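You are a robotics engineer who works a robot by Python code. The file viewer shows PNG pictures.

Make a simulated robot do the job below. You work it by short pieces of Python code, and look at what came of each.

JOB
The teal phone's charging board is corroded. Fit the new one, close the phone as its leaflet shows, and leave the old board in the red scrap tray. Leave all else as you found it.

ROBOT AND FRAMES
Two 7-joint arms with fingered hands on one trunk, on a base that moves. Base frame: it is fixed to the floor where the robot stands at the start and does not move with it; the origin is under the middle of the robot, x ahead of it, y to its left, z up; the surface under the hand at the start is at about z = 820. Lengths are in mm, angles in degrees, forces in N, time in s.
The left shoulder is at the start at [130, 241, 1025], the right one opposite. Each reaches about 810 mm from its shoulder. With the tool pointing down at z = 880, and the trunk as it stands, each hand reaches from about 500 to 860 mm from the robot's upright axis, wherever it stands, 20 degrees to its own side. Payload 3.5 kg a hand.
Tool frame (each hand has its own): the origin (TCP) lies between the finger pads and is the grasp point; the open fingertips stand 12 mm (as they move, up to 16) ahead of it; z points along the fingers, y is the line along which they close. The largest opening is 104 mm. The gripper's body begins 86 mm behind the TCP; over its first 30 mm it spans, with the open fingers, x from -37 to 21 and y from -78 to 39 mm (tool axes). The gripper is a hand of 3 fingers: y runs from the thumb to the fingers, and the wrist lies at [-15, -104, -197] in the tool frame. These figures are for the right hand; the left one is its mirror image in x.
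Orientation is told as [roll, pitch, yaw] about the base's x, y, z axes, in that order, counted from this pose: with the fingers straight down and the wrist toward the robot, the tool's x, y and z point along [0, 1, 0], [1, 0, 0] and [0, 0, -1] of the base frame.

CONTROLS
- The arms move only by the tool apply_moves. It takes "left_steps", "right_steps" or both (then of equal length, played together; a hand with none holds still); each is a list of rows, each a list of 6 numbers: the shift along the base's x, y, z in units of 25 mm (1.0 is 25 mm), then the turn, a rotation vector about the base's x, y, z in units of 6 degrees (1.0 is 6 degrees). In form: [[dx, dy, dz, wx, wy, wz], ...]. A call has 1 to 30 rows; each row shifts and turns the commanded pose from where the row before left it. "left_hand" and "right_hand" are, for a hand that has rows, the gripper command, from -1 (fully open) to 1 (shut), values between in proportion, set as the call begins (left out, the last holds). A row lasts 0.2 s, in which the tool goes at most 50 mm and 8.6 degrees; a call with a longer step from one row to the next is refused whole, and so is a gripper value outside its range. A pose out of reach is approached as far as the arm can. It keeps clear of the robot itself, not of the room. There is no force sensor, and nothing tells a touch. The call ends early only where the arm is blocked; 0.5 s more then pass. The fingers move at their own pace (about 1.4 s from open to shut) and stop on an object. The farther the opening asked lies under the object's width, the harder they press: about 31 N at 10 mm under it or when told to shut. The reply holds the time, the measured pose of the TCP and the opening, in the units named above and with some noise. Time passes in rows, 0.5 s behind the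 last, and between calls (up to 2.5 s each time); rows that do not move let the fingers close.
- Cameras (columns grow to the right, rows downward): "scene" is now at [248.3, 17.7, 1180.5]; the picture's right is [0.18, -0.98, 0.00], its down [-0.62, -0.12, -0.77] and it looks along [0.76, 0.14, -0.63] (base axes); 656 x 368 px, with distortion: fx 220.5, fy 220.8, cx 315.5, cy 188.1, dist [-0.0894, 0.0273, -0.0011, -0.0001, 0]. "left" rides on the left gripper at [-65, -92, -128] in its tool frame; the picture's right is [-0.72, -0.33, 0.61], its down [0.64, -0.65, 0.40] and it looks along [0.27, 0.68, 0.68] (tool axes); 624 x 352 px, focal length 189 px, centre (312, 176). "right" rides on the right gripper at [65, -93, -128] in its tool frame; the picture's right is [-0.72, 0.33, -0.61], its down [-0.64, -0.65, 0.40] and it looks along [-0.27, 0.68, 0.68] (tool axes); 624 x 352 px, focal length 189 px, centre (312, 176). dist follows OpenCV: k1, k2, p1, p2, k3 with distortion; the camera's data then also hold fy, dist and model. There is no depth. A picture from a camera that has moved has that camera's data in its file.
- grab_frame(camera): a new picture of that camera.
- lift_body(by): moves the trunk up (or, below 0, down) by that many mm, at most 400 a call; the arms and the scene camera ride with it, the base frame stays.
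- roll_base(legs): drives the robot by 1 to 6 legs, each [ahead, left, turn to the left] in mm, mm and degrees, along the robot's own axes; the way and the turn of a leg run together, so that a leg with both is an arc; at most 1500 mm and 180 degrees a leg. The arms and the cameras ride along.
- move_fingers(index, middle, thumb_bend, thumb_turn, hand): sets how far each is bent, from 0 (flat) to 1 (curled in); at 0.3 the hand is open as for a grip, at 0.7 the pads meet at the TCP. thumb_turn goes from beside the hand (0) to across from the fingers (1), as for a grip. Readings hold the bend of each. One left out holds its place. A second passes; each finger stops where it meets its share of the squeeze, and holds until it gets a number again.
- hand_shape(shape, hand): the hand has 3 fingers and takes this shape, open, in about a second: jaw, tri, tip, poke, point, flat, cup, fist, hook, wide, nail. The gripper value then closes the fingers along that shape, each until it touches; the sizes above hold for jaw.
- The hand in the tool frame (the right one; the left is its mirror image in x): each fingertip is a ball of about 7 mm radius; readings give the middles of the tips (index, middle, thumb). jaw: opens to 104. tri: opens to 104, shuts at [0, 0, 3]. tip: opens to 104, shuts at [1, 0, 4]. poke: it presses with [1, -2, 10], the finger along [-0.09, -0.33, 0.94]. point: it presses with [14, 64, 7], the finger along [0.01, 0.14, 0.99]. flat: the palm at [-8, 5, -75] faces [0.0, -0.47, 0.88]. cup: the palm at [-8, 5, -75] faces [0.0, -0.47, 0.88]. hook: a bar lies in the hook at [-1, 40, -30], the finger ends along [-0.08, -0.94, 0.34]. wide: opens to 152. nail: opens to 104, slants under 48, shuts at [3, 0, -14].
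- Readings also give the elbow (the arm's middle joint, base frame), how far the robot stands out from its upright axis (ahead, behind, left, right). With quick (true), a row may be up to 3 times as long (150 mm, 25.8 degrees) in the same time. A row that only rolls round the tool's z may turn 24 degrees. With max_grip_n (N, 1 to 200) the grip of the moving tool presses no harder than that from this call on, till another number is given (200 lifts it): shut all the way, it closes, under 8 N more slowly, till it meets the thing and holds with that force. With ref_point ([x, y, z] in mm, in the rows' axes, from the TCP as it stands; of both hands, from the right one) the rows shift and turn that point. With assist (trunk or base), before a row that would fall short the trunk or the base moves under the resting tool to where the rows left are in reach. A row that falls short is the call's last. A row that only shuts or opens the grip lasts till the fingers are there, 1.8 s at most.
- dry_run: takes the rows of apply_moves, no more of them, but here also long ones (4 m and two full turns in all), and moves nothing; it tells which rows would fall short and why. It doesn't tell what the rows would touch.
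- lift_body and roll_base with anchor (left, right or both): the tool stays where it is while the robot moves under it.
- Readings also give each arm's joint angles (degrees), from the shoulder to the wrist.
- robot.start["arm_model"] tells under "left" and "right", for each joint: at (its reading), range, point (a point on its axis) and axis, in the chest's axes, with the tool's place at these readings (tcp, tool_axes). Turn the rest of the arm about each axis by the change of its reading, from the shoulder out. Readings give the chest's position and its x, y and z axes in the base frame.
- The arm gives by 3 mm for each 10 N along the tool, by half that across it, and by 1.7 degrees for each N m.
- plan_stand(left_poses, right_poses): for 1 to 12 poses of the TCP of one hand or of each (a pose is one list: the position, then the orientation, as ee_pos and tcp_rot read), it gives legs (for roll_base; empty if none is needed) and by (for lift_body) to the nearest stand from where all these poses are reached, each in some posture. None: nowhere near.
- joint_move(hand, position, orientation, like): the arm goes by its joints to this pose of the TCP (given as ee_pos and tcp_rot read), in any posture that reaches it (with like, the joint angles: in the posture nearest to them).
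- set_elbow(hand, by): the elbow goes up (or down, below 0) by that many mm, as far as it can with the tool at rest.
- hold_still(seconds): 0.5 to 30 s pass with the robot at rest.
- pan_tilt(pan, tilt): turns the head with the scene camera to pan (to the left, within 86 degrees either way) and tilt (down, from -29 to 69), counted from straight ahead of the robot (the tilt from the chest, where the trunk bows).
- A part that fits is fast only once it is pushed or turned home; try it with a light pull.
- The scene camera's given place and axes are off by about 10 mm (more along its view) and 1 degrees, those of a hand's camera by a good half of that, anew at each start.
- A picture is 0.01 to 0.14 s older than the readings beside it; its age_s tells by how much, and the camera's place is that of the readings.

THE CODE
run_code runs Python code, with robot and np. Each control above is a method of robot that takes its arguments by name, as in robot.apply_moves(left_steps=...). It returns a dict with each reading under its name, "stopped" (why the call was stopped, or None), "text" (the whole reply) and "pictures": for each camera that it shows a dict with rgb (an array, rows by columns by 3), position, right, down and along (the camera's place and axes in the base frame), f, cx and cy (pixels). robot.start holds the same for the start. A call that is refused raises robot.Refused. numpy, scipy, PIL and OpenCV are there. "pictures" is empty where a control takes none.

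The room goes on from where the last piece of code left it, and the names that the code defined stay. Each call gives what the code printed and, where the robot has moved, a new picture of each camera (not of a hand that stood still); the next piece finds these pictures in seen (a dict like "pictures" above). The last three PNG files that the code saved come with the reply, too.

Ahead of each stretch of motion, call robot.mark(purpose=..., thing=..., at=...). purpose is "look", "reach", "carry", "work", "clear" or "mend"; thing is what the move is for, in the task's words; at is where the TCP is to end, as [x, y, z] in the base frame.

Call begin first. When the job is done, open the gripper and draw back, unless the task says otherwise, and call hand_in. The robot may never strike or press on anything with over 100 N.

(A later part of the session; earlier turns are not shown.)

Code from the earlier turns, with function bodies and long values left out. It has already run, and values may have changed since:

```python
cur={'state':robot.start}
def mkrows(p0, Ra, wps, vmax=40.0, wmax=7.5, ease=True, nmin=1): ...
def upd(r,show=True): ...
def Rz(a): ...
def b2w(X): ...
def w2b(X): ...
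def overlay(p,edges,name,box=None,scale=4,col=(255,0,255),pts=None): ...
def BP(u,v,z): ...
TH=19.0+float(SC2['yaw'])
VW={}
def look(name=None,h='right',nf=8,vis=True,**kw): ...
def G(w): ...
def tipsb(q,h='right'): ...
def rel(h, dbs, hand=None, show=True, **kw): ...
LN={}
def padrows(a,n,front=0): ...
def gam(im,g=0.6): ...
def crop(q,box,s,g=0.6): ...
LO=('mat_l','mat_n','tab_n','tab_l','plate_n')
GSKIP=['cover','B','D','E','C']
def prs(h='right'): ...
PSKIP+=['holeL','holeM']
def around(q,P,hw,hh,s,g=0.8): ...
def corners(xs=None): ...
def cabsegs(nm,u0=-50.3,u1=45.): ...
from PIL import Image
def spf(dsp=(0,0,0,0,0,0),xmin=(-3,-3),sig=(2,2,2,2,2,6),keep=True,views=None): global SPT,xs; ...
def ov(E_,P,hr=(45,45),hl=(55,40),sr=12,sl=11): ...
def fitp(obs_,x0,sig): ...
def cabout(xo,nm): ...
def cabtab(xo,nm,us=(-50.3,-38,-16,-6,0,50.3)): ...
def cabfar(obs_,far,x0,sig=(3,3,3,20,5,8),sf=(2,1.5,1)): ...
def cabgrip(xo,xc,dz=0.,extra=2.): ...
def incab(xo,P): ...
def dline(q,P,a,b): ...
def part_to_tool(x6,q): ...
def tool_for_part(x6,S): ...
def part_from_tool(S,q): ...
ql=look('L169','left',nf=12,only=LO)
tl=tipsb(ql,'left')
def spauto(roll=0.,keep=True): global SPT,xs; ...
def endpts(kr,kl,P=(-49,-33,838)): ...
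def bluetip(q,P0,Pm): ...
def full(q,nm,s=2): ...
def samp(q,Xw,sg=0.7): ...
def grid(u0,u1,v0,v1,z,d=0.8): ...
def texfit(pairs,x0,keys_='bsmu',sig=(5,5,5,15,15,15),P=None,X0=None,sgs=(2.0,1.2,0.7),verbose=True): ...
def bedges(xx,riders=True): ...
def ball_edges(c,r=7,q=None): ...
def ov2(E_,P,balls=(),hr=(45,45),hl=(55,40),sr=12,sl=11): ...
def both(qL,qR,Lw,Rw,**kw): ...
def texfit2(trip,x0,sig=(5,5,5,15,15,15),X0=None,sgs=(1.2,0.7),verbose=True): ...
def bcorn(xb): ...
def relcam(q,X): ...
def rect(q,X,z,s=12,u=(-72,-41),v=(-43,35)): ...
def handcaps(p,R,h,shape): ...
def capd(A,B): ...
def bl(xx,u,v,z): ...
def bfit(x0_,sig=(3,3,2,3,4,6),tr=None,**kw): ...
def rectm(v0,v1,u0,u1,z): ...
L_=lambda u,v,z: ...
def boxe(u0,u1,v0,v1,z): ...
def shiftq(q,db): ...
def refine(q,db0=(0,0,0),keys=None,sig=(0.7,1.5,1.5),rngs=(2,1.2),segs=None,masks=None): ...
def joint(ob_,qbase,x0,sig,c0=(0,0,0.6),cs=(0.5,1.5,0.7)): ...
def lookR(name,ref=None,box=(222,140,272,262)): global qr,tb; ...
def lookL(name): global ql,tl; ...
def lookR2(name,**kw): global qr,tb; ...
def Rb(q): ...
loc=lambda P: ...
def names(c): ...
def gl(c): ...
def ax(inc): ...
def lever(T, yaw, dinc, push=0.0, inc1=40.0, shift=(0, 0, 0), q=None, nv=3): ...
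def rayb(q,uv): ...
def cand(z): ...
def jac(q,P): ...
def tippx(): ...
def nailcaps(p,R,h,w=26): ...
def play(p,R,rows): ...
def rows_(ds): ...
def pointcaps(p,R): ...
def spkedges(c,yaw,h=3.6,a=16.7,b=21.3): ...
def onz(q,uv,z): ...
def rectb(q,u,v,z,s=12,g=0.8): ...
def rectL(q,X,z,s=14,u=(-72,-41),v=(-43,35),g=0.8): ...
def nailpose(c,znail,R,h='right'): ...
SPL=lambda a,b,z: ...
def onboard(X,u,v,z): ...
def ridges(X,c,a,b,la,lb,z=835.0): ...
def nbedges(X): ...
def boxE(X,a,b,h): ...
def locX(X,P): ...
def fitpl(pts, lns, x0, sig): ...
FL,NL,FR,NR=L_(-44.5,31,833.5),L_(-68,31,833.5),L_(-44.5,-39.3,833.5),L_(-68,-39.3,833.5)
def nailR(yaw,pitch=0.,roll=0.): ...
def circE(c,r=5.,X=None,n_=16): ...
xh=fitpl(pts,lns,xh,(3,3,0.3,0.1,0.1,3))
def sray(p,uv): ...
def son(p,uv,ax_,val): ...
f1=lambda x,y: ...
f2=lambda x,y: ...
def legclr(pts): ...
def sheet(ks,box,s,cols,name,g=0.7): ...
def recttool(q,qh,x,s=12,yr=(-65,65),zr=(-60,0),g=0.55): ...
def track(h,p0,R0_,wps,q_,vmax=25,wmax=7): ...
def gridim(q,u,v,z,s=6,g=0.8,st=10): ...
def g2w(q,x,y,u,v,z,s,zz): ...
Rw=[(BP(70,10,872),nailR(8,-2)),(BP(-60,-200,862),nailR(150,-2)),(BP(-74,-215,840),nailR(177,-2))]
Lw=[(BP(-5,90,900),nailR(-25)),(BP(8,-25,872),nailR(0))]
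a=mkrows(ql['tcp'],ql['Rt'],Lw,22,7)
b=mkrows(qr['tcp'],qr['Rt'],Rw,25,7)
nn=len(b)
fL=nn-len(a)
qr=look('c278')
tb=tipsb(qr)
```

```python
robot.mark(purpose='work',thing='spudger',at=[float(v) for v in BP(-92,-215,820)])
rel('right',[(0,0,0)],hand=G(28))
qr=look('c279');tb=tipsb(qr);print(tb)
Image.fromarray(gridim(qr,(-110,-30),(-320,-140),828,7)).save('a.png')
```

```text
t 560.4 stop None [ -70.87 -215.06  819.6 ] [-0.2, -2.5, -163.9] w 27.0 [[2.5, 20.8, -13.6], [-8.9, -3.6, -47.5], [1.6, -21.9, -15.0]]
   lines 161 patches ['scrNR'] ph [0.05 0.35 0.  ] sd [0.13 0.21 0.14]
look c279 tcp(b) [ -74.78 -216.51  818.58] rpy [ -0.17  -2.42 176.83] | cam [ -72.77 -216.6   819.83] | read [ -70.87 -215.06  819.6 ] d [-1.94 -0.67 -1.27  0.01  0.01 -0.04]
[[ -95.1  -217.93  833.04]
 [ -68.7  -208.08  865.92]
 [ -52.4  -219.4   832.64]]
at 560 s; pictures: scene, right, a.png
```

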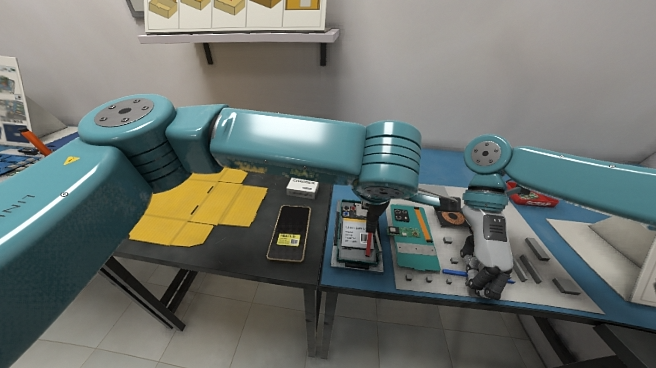

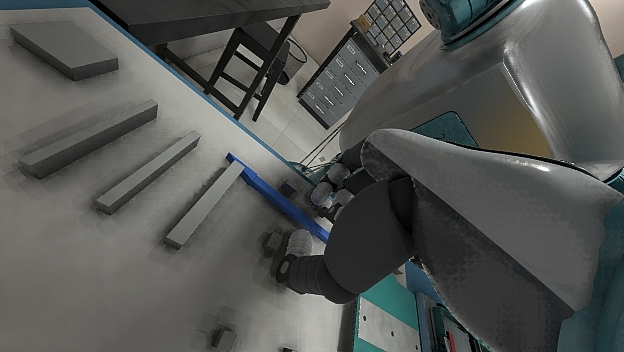

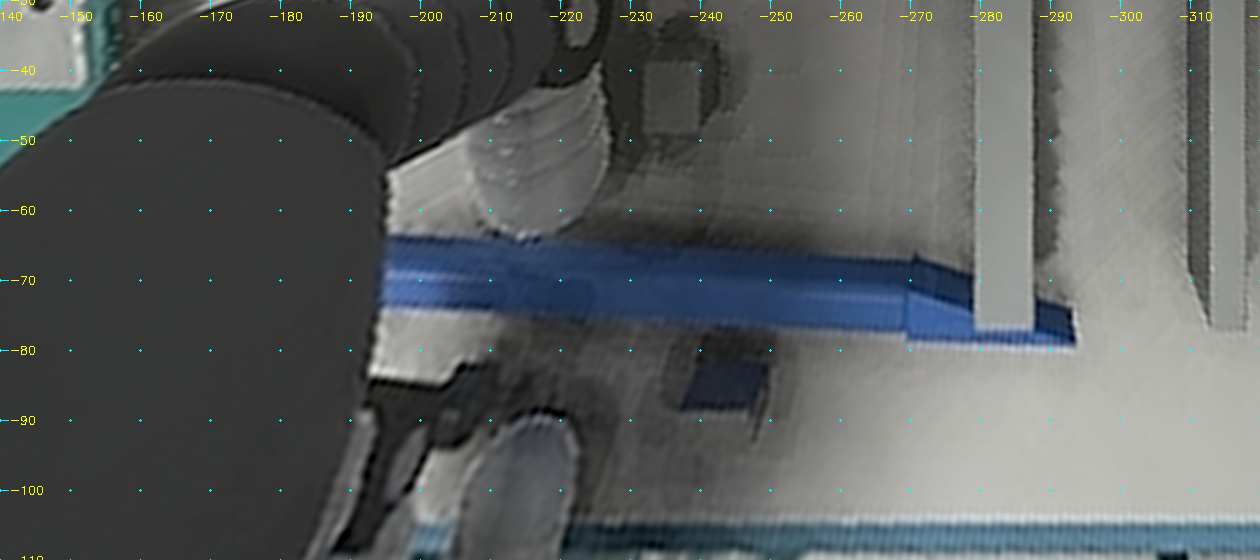

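```python
rel('right',[(-3.5,0,-0.5),(-3.5,0,0),(-2,0,1.0),(-2,0,0.9),(-2,0,0.5),(-1.5,0,0.2)])
qr=look('c280');tb=tipsb(qr);print(tb)
Image.fromarray(gridim(qr,(-110,-30),(-320,-140),828,7)).save('a.png')
```

```text
t 562.1 stop None [ -85.81 -216.3   820.3 ] [-0.1, -2.3, -164.0] w 27.3 [[2.5, 20.8, -13.6], [-8.9, -3.8, -46.7], [1.6, -21.9, -15.0]]
   lines 180 patches ['scrNR'] ph [0.05 0.35 0.  ] sd [0.12 0.17 0.11]
look c280 tcp(b) [ -88.68 -215.74  822.31] rpy [ -0.3   -2.16 176.74] | cam [ -86.85 -214.47  822.05] | read [ -85.81 -216.3   820.3 ] d [-1.44 -2.22  0.26  0.1  -0.03 -0.11]
[[-109.06 -217.15  836.67]
 [ -82.63 -207.42  868.88]
 [ -66.36 -218.69  836.47]]
at 562 s; pictures: scene, right, a.png
```

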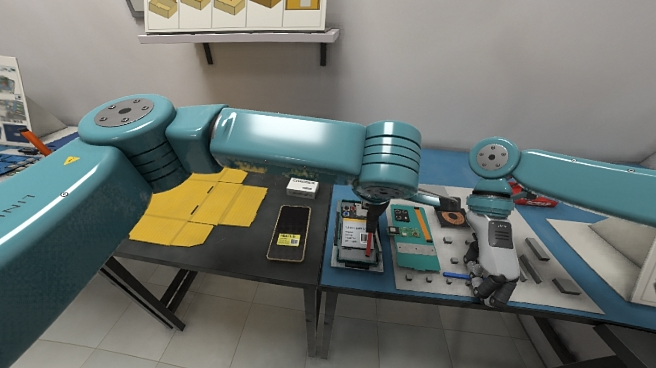

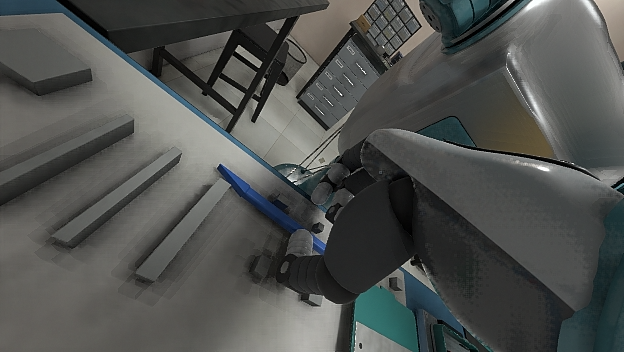

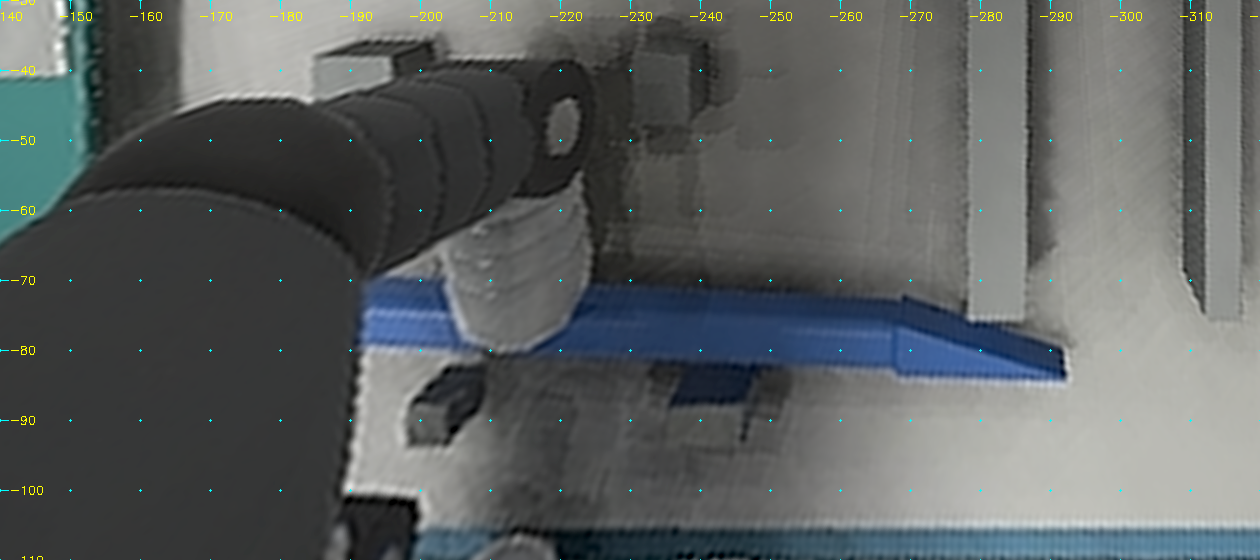

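```python
seen_=set()
for k,q in VW.items():
    s=q.get('state')
    if not s: continue
    for h in ('left','right'):
        if s.get(h+'_shape')=='nail' and s[h+'_width']>40:
            key=(h,round(s[h+'_width']/3))
            if key not in seen_: seen_.add(key);print(k,h,s[h+'_width'],s[h+'_fingertips'],s[h+'_bend'])
Image.fromarray(crop(VW['c232'],(200,100,440,340),4,0.7)).save('a.png')
```

```text
c48 right 53.7 [[-0.1, 33.9, -9.7], [-8.7, -4.0, -46.3], [0.3, -35.0, -9.7]] [0.55, 0.93, 0.38, 1.0]
c49 right 51.4 [[0.0, 33.2, -11.4], [-8.7, -4.0, -46.3], [-0.4, -34.1, -12.8]] [0.56, 0.93, 0.38, 1.0]
c58 right 44.2 [[1.2, 28.8, -14.8], [-8.1, -3.0, -47.9], [1.2, -29.3, -14.8]] [0.62, 0.93, 0.4, 1.0]
c72 right 55.6 [[-0.5, 35.2, -8.1], [-8.2, -4.2, -48.0], [-0.1, -35.8, -8.7]] [0.53, 0.93, 0.38, 1.0]
c83 right 42.4 [[0.7, 27.9, -14.1], [-8.8, -4.7, -47.7], [1.2, -28.9, -15.3]] [0.63, 0.93, 0.42, 1.0]
c91 right 40.2 [[1.4, 27.1, -13.6], [-8.8, -3.2, -47.4], [1.1, -27.3, -15.4]] [0.65, 0.93, 0.44, 1.0]
L225 left 92.2 [[0.0, 59.2, 2.0], [8.9, -3.4, -46.2], [-1.4, -58.6, 1.3]] [0.31, 0.93, 0.34, 0.97]
c232 right 96.9 [[0.8, 56.0, 2.7], [-8.4, -3.4, -46.6], [2.6, -54.7, 2.9]] [0.32, 0.93, 0.32, 0.96]
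at 562 s; pictures: a.png
```

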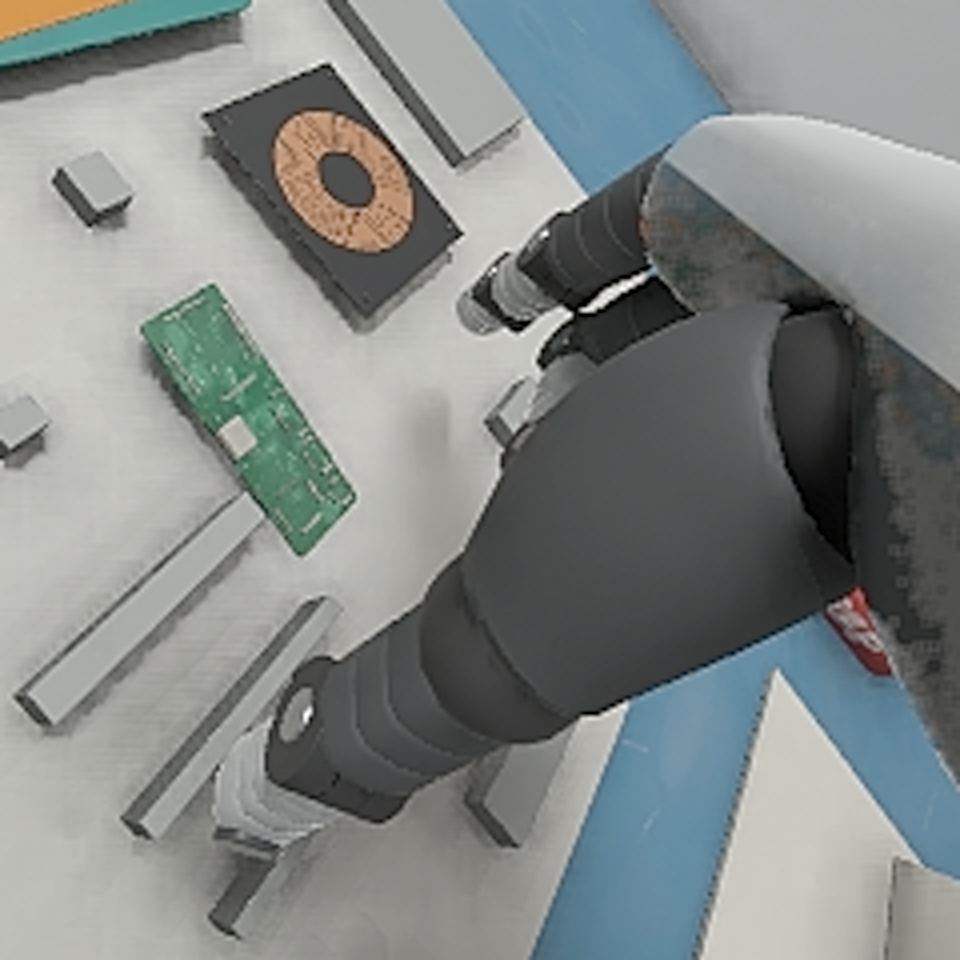

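```python
R1=nailR(142,5);th_=np.array([2.6,-54.7,2.9])
p1=BP(-78.5,-220,843)-R1@th_
print(w2b(p1),w2b(p1+R1@np.array([0.8,56,2.7])))
rel('right',[(1,0,4),(0,0,10),(0,0,10),(0,0,6)],show=False)
p0_=qr['tcp']+Rz(TH)@np.array([1,0,30])
rows=mkrows(p0_,qr['Rt'],[(p1+[0,0,12],nailR(150,4)),(p1,R1)],10,5)
d=robot.dry_run(right_steps=rows);print(len(rows),d['text'][:200])
if 'every row' in d['text']:
    upd(robot.apply_moves(right_steps=rows,right_hand=G(96)),False);prs()
qr=look('c281');tb=tipsb(qr);print(tb)
Image.fromarray(gridim(qr,(-110,-30),(-320,-140),828,7)).save('a.png')
```

```text
[-120.04 -184.25  841.12] [-164.31 -150.68  833.55]
9 every row is in reach
right fingertips at the last pose, as now bent (base frame): [[579.0, -37.0, 852.0], [603.0, -34.0, 887.0], [619.0, -51.0, 857.0]]
t 565.5 [-116.66 -183.92  840.4 ] [0.5, 5.0, 161.5] w 96.1 [[0.2, 53.3, 4.8], [-8.9, -3.8, -46.7], [0.7, -55.6, 2.8]] [0.33, 0.93, 0.32, 0.98]
   lines 137 patches ['bLi'] ph [ 0.48  0.18 -0.06] sd [0.16 0.16 0.24]
look c281 tcp(b) [-119.25 -182.79  840.08] rpy [  0.52   4.98 142.2 ] | cam [-118.34 -184.06  839.75] | read [-116.66 -183.92  840.4 ] d [-1.29  0.97  0.38 -0.04  0.02 -0.03]
[[-161.02 -150.69  830.67]
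 [-113.74 -175.26  886.86]
 [ -75.74 -217.46  842.13]]
at 566 s; pictures: scene, right, a.png
```

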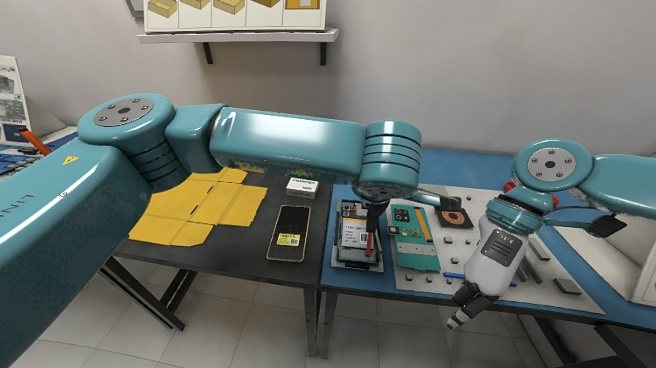

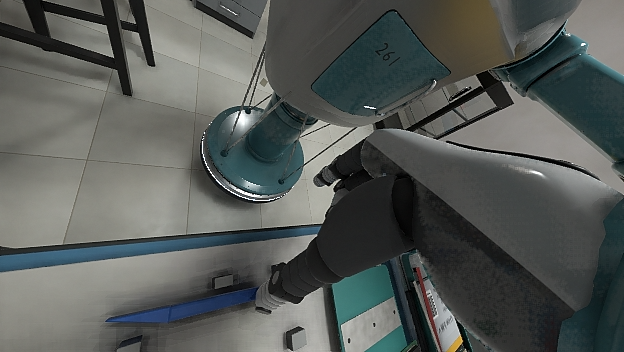

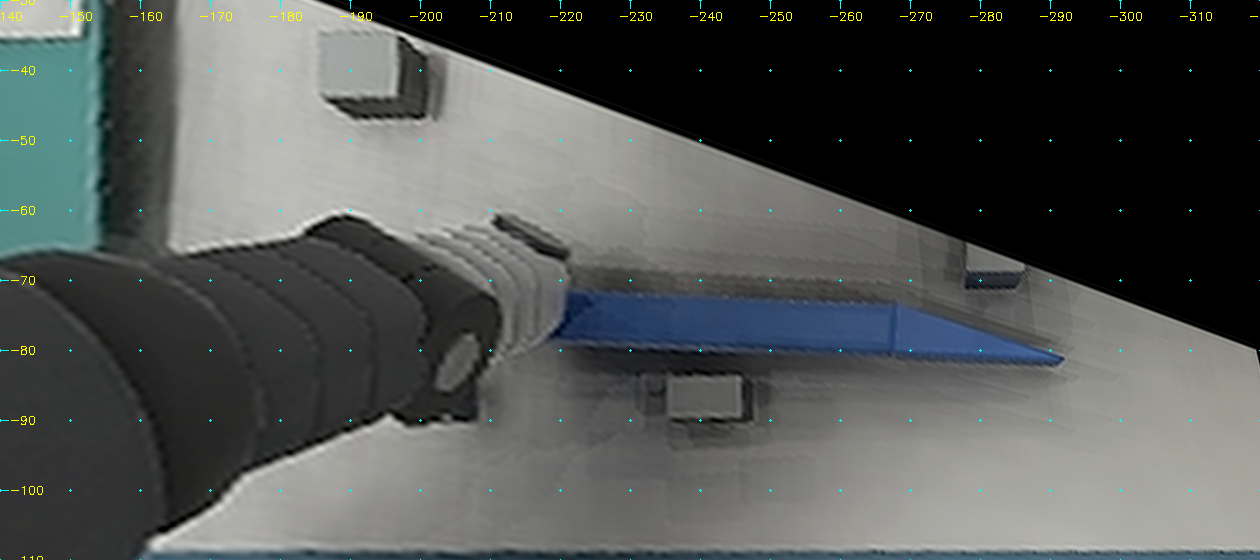

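```python
_,box=around(qr,tb[2],35,30,1)
Image.fromarray(gam(overlay(qr,ball_edges(tb[2],7.5,qr)+[(BP(-79,-200,831),BP(-80,-250,831))],None,box,14),0.7)).save('a.png')
```

```text
at 566 s; pictures: a.png
```

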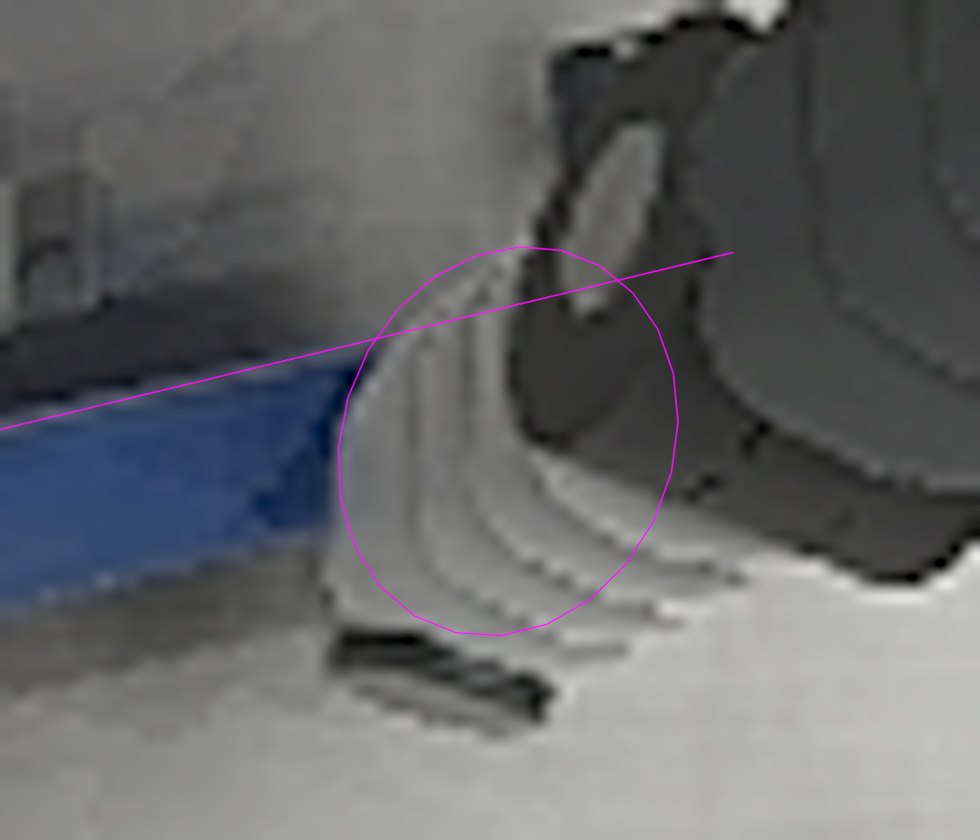

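```python
rel('right',[(-2.5,-0.5,-1),(-1.6,-0.5,-1.6),(0,0,-1.6),(0,0,0),(1.8,0,0),(2.0,0,0)])
qr=look('c282');tb=tipsb(qr);print(tb)
Image.fromarray(gridim(qr,(-110,-30),(-320,-140),828,7)).save('a.png')
```

```text
t 567.1 stop None [-117.5  -184.79  834.6 ] [0.5, 5.1, 161.6] w 96.1 [[0.2, 53.3, 4.8], [-8.9, -3.8, -46.7], [0.7, -55.6, 2.8]]
   lines 131 patches [] ph [0.05 0.35 0.  ] sd [0.15 0.21 0.25]
look c282 tcp(b) [-120.35 -184.19  835.96] rpy [  0.52   5.1  142.29] | cam [-119.77 -185.59  835.8 ] | read [-117.5  -184.79  834.6 ] d [-1.1   1.17  0.22 -0.05  0.01 -0.08]
[[-162.16 -152.17  826.44]
 [-114.94 -176.59  882.73]
 [ -76.79 -218.79  838.12]]
at 567 s; pictures: scene, right, a.png
```

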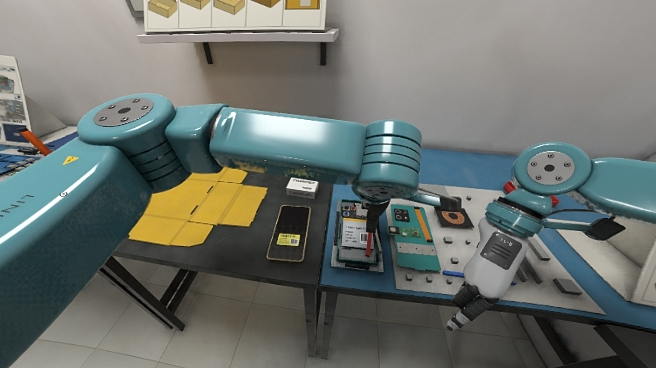

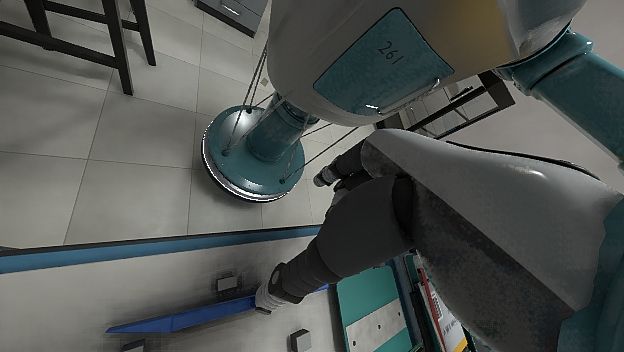

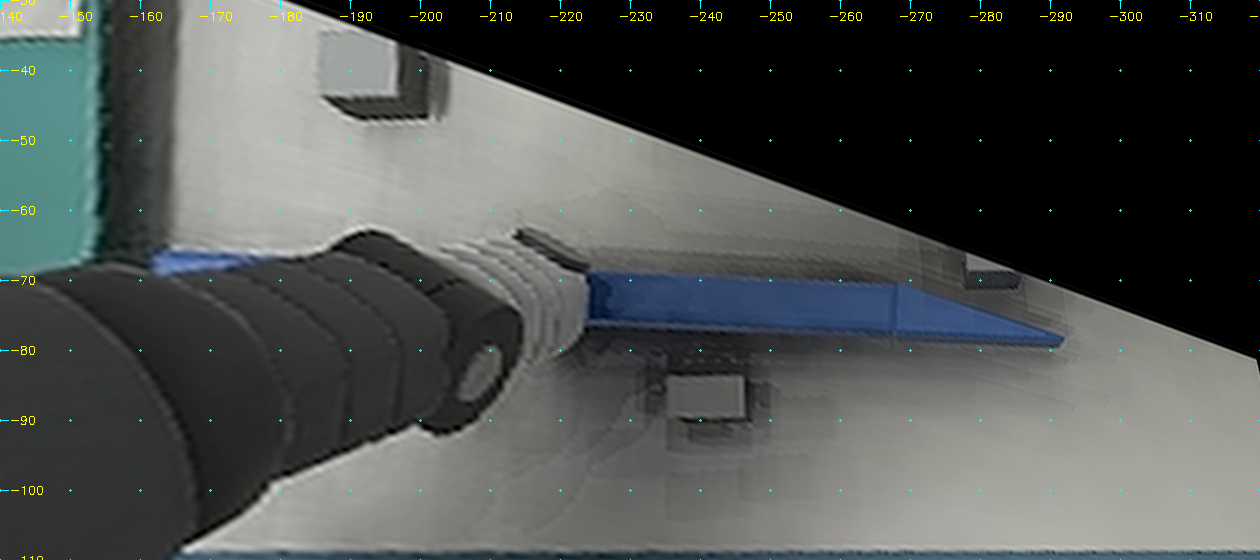

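```python
rel('right',[(-1.5,0,-0.2),(-1.8,0,-0.2),(-1.8,0,-0.4),(-1.5,0,-0.5),(-1.0,0,-0.4)])
qr=look('c283');tb=tipsb(qr);print(tb)
Image.fromarray(gridim(qr,(-110,-30),(-320,-140),828,7)).save('a.png')
```

```text
t 568.6 stop None [-124.75 -185.54  835.2 ] [0.4, 5.1, 161.6] w 94.1 [[0.2, 53.3, 4.8], [-8.9, -3.8, -46.7], [-0.4, -56.7, 2.0]]
   lines 125 patches ['bLi'] ph [ 0.68  0.18 -0.04] sd [0.15 0.57 0.24]
look c283 tcp(b) [-126.58 -185.13  835.4 ] rpy [  0.43   5.27 142.24] | cam [-125.63 -185.19  835.98] | read [-124.75 -185.54  835.2 ] d [-0.88 -0.1  -0.49 -0.07  0.01  0.01]
[[-168.34 -153.09  825.73]
 [-121.31 -177.51  882.19]
 [ -81.56 -219.51  838.62]]
at 569 s; pictures: scene, right, a.png
```

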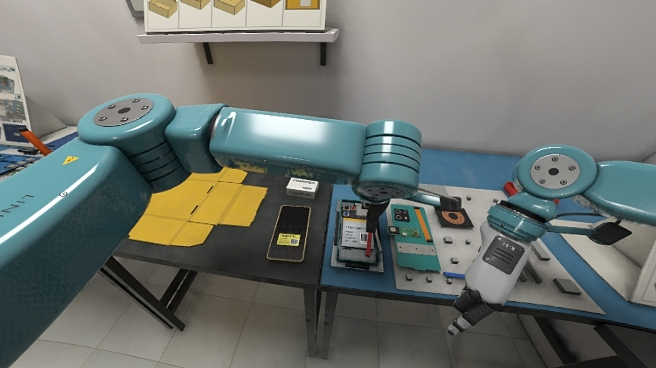

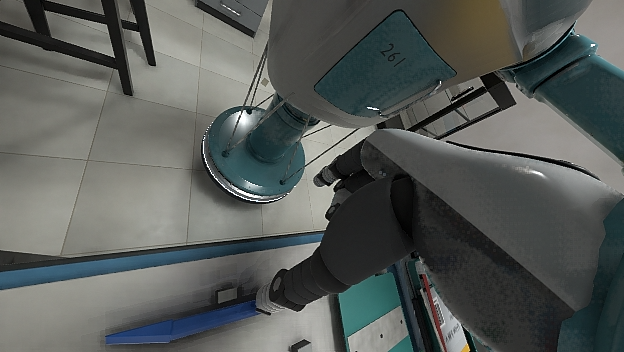

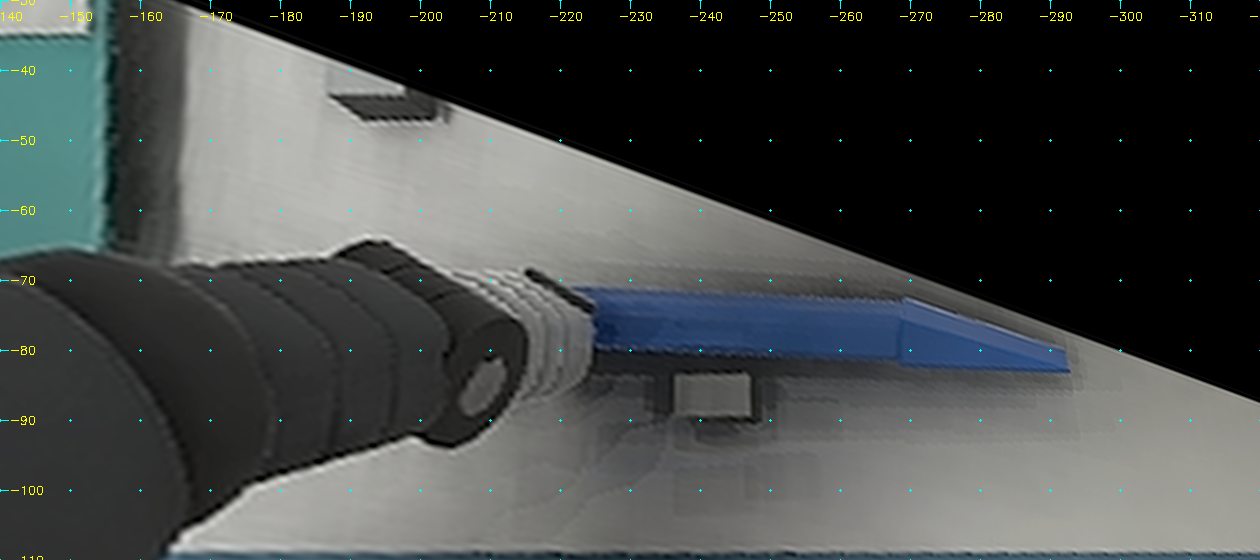

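```python
rel('right',[(-1.5,0,0.1),(-1.5,0,0.1),(-1.5,0,0)])
qr=look('c284');tb=tipsb(qr);print(tb)
Image.fromarray(gridim(qr,(-110,-30),(-320,-140),828,7)).save('a.png')
```

```text
t 569.7 stop None [-128.65 -183.65  835.3 ] [0.6, 5.1, 161.6] w 94.3 [[0.2, 53.3, 4.8], [-8.9, -3.8, -46.7], [0.9, -56.5, 2.9]]
   lines 126 patches ['bLi'] ph [0.48 0.42 0.07] sd [0.15 0.68 0.5 ]
look c284 tcp(b) [-131.09 -183.23  835.12] rpy [  0.41   5.03 142.31] | cam [-130.49 -185.27  834.97] | read [-128.65 -183.65  835.3 ] d [-1.23  1.75  0.16 -0.01  0.01 -0.01]
[[-172.92 -151.21  825.67]
 [-125.69 -175.74  881.91]
 [ -86.92 -218.52  837.19]]
at 570 s; pictures: scene, right, a.png
```

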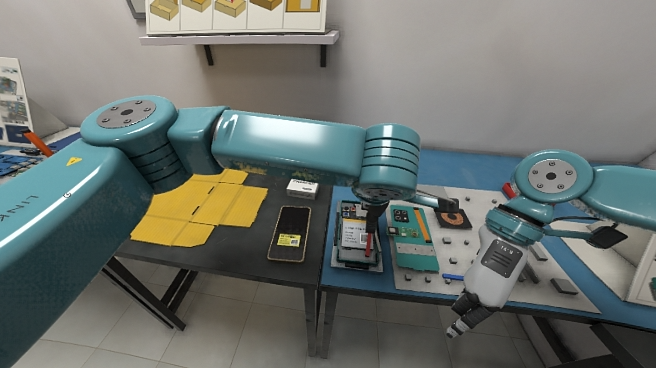

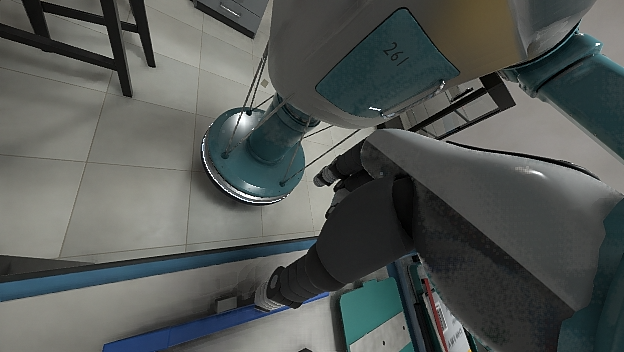

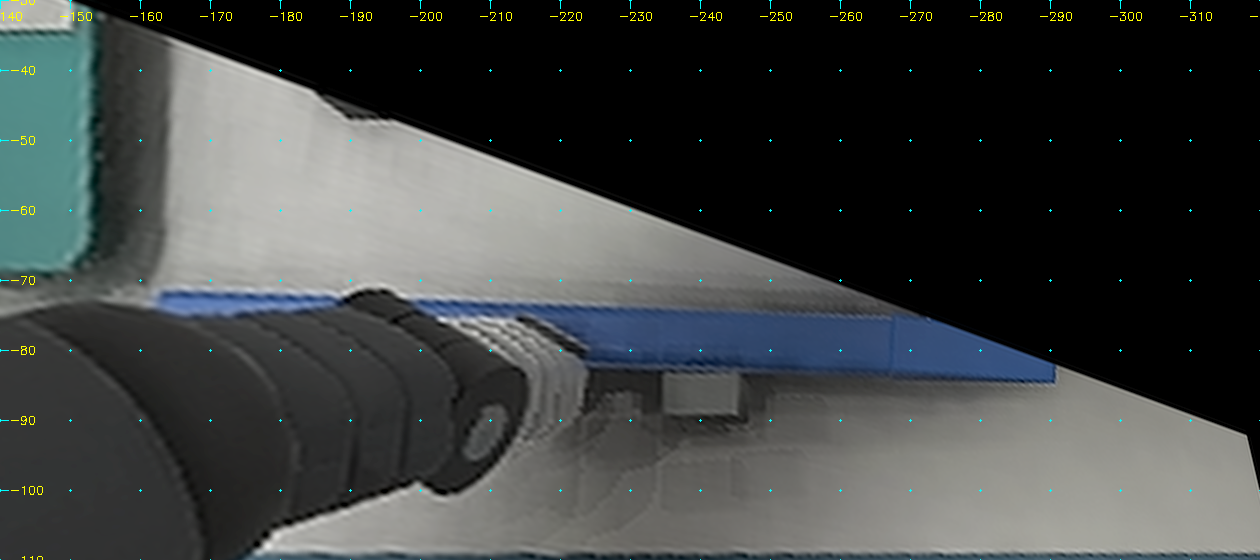

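```python
lookL('L284')
print(xh)
xh0=np.array([13.5,-101,836.1,0,0,2.]);
_,box=around(ql,xh0[:3],50,45,1);print(box)
Image.fromarray(gam(overlay(ql,bedges(xh0),None,box,12),0.8)).save('a.png')
Image.fromarray(gridim(ql,(-20,50),(-160,-50),836.1,12,st=5)).save('b.png')
print(FL,NL,FR,NR)
```

```text
lines 92 patches ['scrNR', 'pcb'] ph [ 0.22  0.08 -0.02] sd [0.19 0.19 0.2 ]
look L284 tcp(b) [  7.33 -20.7  873.61] rpy [ 0.17  0.21 -0.1 ] | cam [  7.55 -21.75 872.56] | read [  8.11 -21.05 871.3 ] d [-0.49  0.89  1.06 -0.   -0.    0.04]
[   9.77 -103.06  836.11    0.      0.01    0.23]
(353, 120, 453, 210)
[12.6  35.15  0.  ] [-10.9   35.15   0.  ] [ 12.6  -35.15   0.  ] [-10.9  -35.15   0.  ]
at 570 s; pictures: a.png, b.png
```

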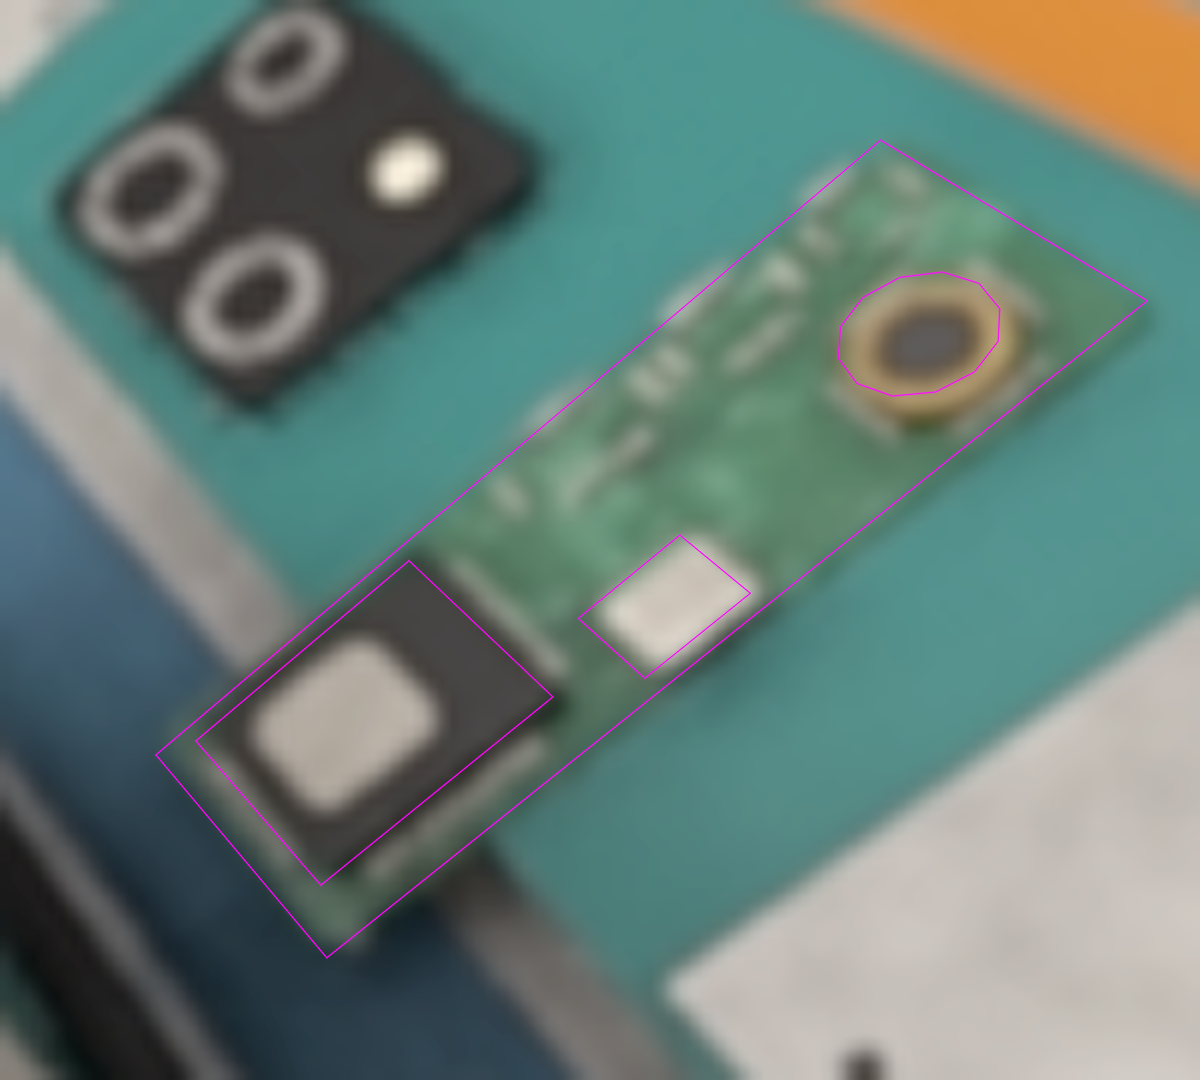

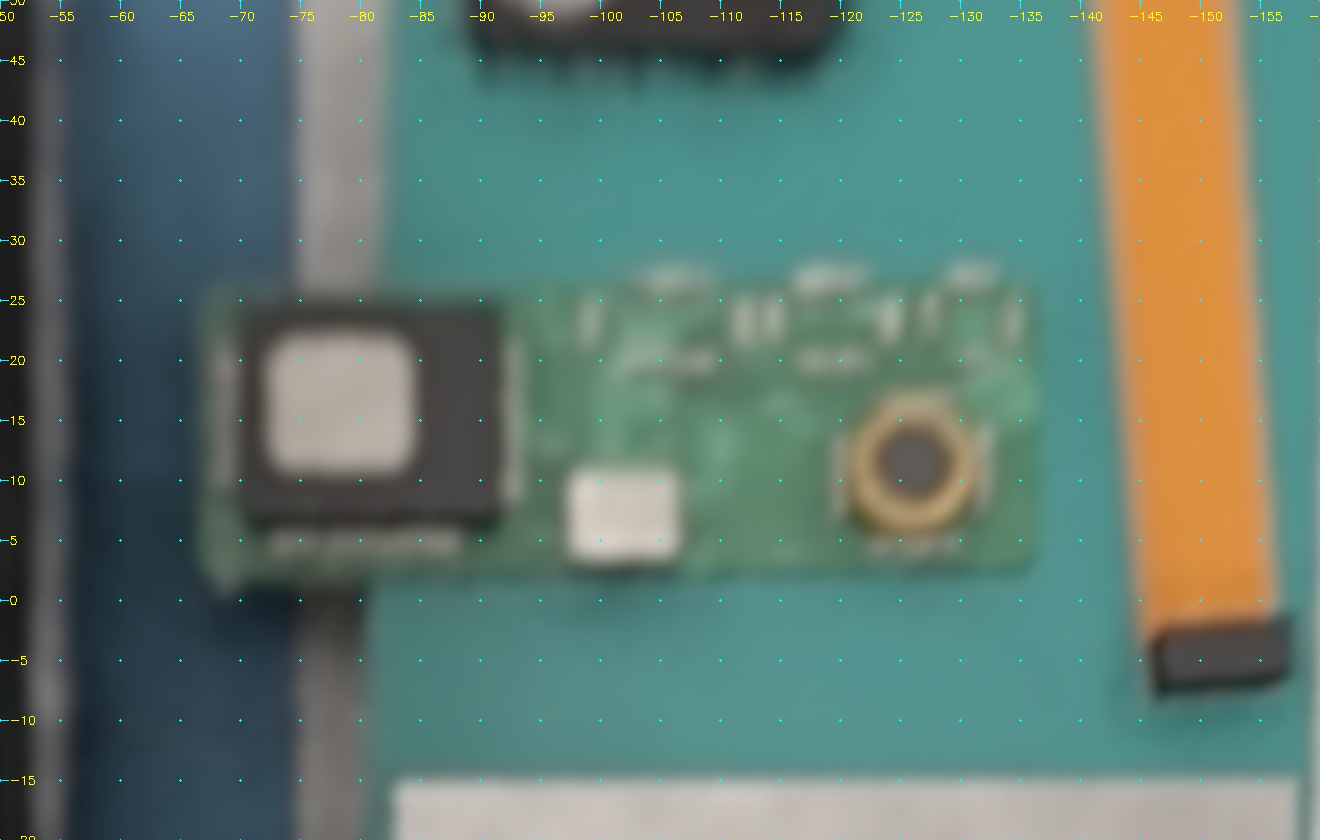

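```python
xh=np.array([13.0,-101.5,836.1,0,0,0.7])
Rl=nailR(0.7,-2);pl_=nailpose((13.8,-84),843.7,Rl,'left')
Lw=[(pl_+[0,0,14],Rl),(pl_,Rl)]
Rw=[(qr['tcp']+[0,0,28],qr['Rt']),(BP(-70,-255,875),nailR(92,3))]
a=mkrows(ql['tcp'],ql['Rt'],Lw,14,7);b=mkrows(qr['tcp'],qr['Rt'],Rw,20,7);print(len(a),len(b));nn=max(len(a)+4,len(b))
print([float(capd(nailcaps(*A_,'left',26),nailcaps(*B_,'right',60))[0]) for A_,B_ in zip(play(ql['tcp'],ql['Rt'],padrows(a,nn,4)),play(qr['tcp'],qr['Rt'],padrows(b,nn)))])
r=both(ql,qr,Lw,Rw,vL=14,vR=20,wR=7,fL=4,right_hand=G(16),mark=('reach','new charging board','left'))
lookL('L285');print(tl)
_,box=around(ql,xh[:3]+[0,8,0],50,45,1);print(box)
Image.fromarray(gam(overlay(ql,bedges(xh)+ball_edges(tl[0],7.5,ql)+ball_edges(tl[2],7.5,ql),None,box,12),0.8)).save('a.png')
```

```text
7 10
[53.4, 50.5, 44.9, 47.4, 51.7, 50.4, 44.3, 39.7, 36.5, 25.7, 16.6, 12.4]
t 572.2 stopped None
  left [691.7, 97.4, 834.9] [0.1, -2.4, 20.1] w 24.7 nail q [110.9, -5.1, -94.0, 85.2, 54.4, -89.0, 95.1]
  right [671.4, -95.9, 875.2] [-0.3, 2.9, 111.3] w 16.7 nail q [124.9, 67.1, -103.0, 102.6, 127.1, -74.5, -63.4]
   lines 24 patches [] ph [0.05 0.35 0.  ] sd [1.2  0.18 0.34]
look L285 tcp(b) [ 16.35 -79.62 830.99] rpy [-0.07 -2.27  0.95] | cam [ 16.38 -82.81 834.13] | read [ 15.43 -82.29 834.9 ] d [-1.07  3.06 -3.08 -0.04  0.    0.01]
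[[ 35.81 -82.08 845.98]
 [ 10.77 -70.05 876.7 ]
 [ -4.03 -81.64 846.  ]]
(276, 159, 376, 249)
at 572 s; pictures: scene, right, left, a.png
```

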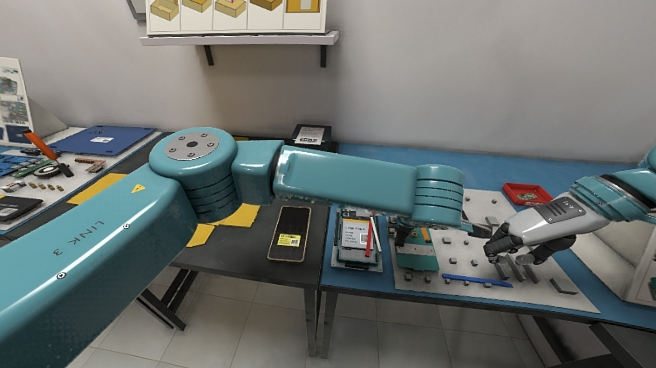

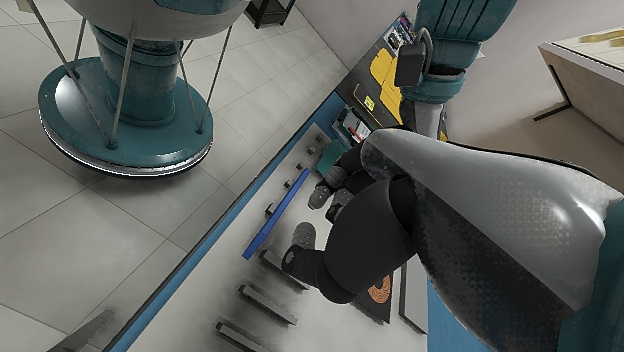

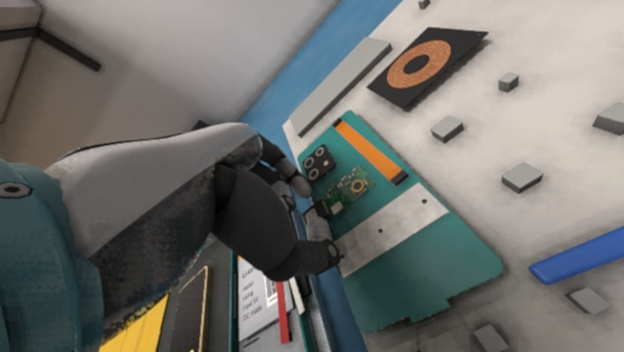

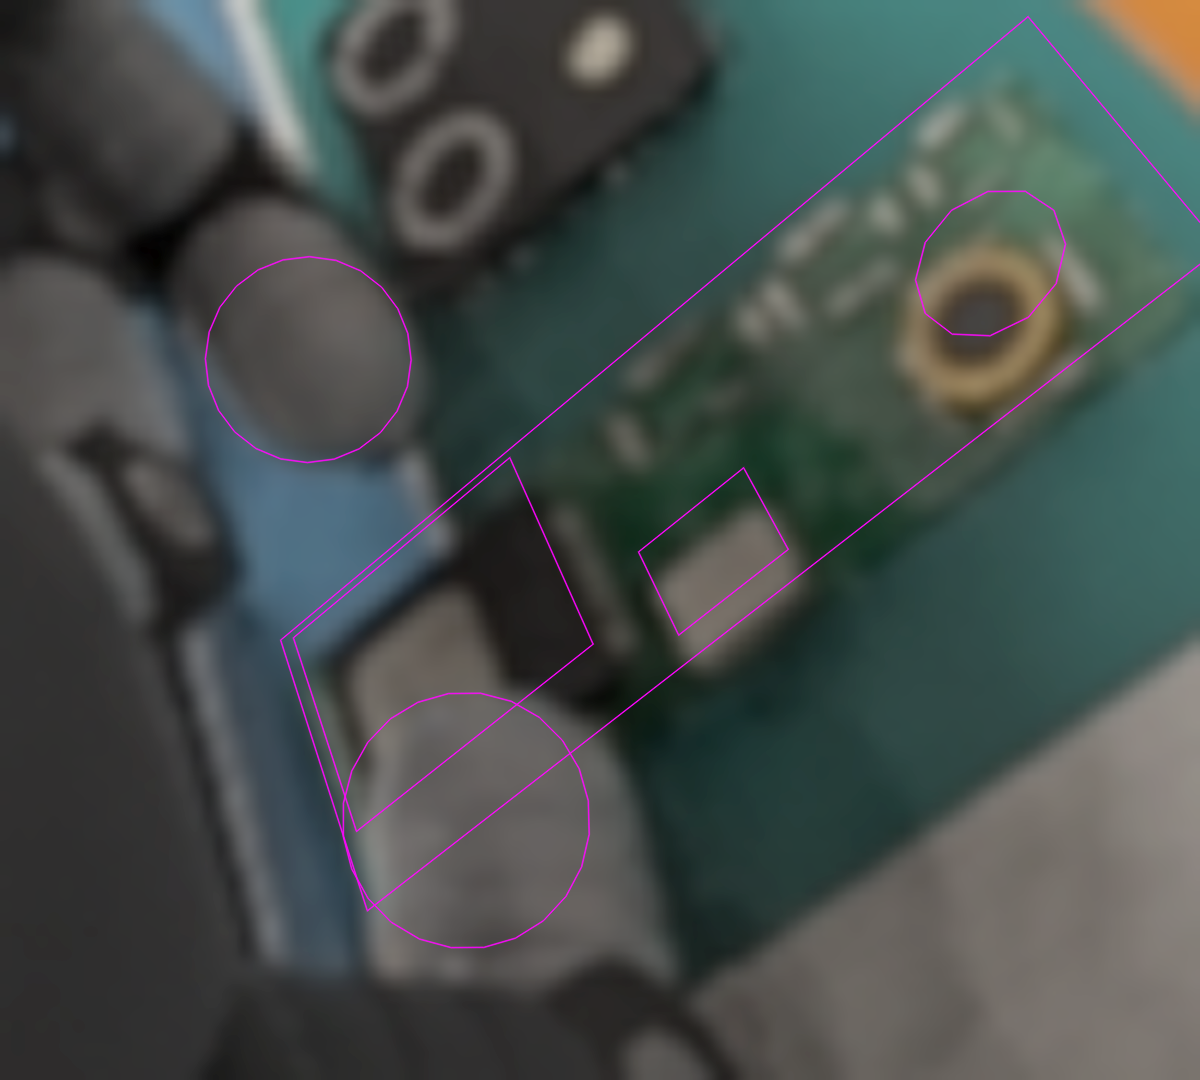

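```python
print(LO,list(LN.keys()),GSKIP,PSKIP)
ql=look('L285','left',nf=12);tl=tipsb(ql,'left');print(tl)
q2=look(None,'left',nf=12,vis=False);cur['left_look']=ql
_,box=around(ql,xh[:3]+[0,8,0],50,45,1);print(box)
Image.fromarray(gam(overlay(ql,bedges(xh)+ball_edges(tl[0],7.5,ql)+ball_edges(tl[2],7.5,ql),None,box,12),0.8)).save('a.png')
Image.fromarray(gam(overlay(ql,[(b2w(np.array(LN[k][0])),b2w(np.array(LN[k][1]))) for k in LN] if not isinstance(list(LN.values())[0],dict) else [],None,(200,0,624,352),3.5),0.8)).save('b.png')
print(list(LN.values())[0])
```

```text
('mat_l', 'mat_n', 'tab_n', 'tab_l', 'plate_n') ['mat_l', 'mat_r', 'mat_n', 'mat_f', 'tab_n', 'tab_l', 'plate_r', 'plate_n', 'cover_r', 'cover_f', 'cover_n', 'cover_l', 'A_n', 'A_r', 'A_l', 'B_n', 'B_f', 'B_r', 'B_l', 'C_n', 'C_f', 'C_r', 'C_l', 'D_n', 'D_f', 'D_r', 'D_l', 'E_n', 'E_f', 'E_r', 'E_l', 'F_n', 'F_f', 'F_r', 'F_l', 'G_n', 'G_f', 'G_r', 'G_l', 'H_n', 'H_f', 'H_r', 'H_l', 'I_n', 'I_f', 'I_r', 'I_l', 'J_n', 'J_f', 'J_r', 'J_l', 'L1_n', 'L1_f', 'L1_r', 'L1_l', 'L2_n', 'L2_f', 'L2_r', 'L2_l'] ['cover', 'B', 'D', 'E', 'C'] ['ring', 'holeL', 'holeM']
   lines 88 patches ['bmod', 'binp'] ph [0.96 0.41 0.07] sd [0.09 0.11 0.1 ]
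look L285 tcp(b) [ 15.27 -82.35 837.23] rpy [ 0.12 -2.27  0.97] | cam [ 16.38 -82.81 834.13] | read [ 15.43 -82.29 834.9 ] d [-1.01 -0.28  2.95  0.14  0.06  0.04]
[[ 34.74 -84.85 852.21]
 [  9.7  -72.94 882.97]
 [ -5.11 -84.43 852.23]]
look None tcp(b) [ 16.38 -82.81 834.13] rpy [-0.04 -2.28  0.94] | cam [ 16.38 -82.81 834.13] | read [ 15.43 -82.29 834.9 ] d [0. 0. 0. 0. 0. 0.]
(277, 162, 377, 252)
{'ax': 'u', 'c': -74.26082610816478, 'zg': 'mat', 'segs': [(-106, 205)], 'pol': array([-1., -0., -0.]), 'out': 0, 'side': 0, 'minside': 2.2, 'grp': 'mat'}
at 572 s; pictures: a.png, b.png
```

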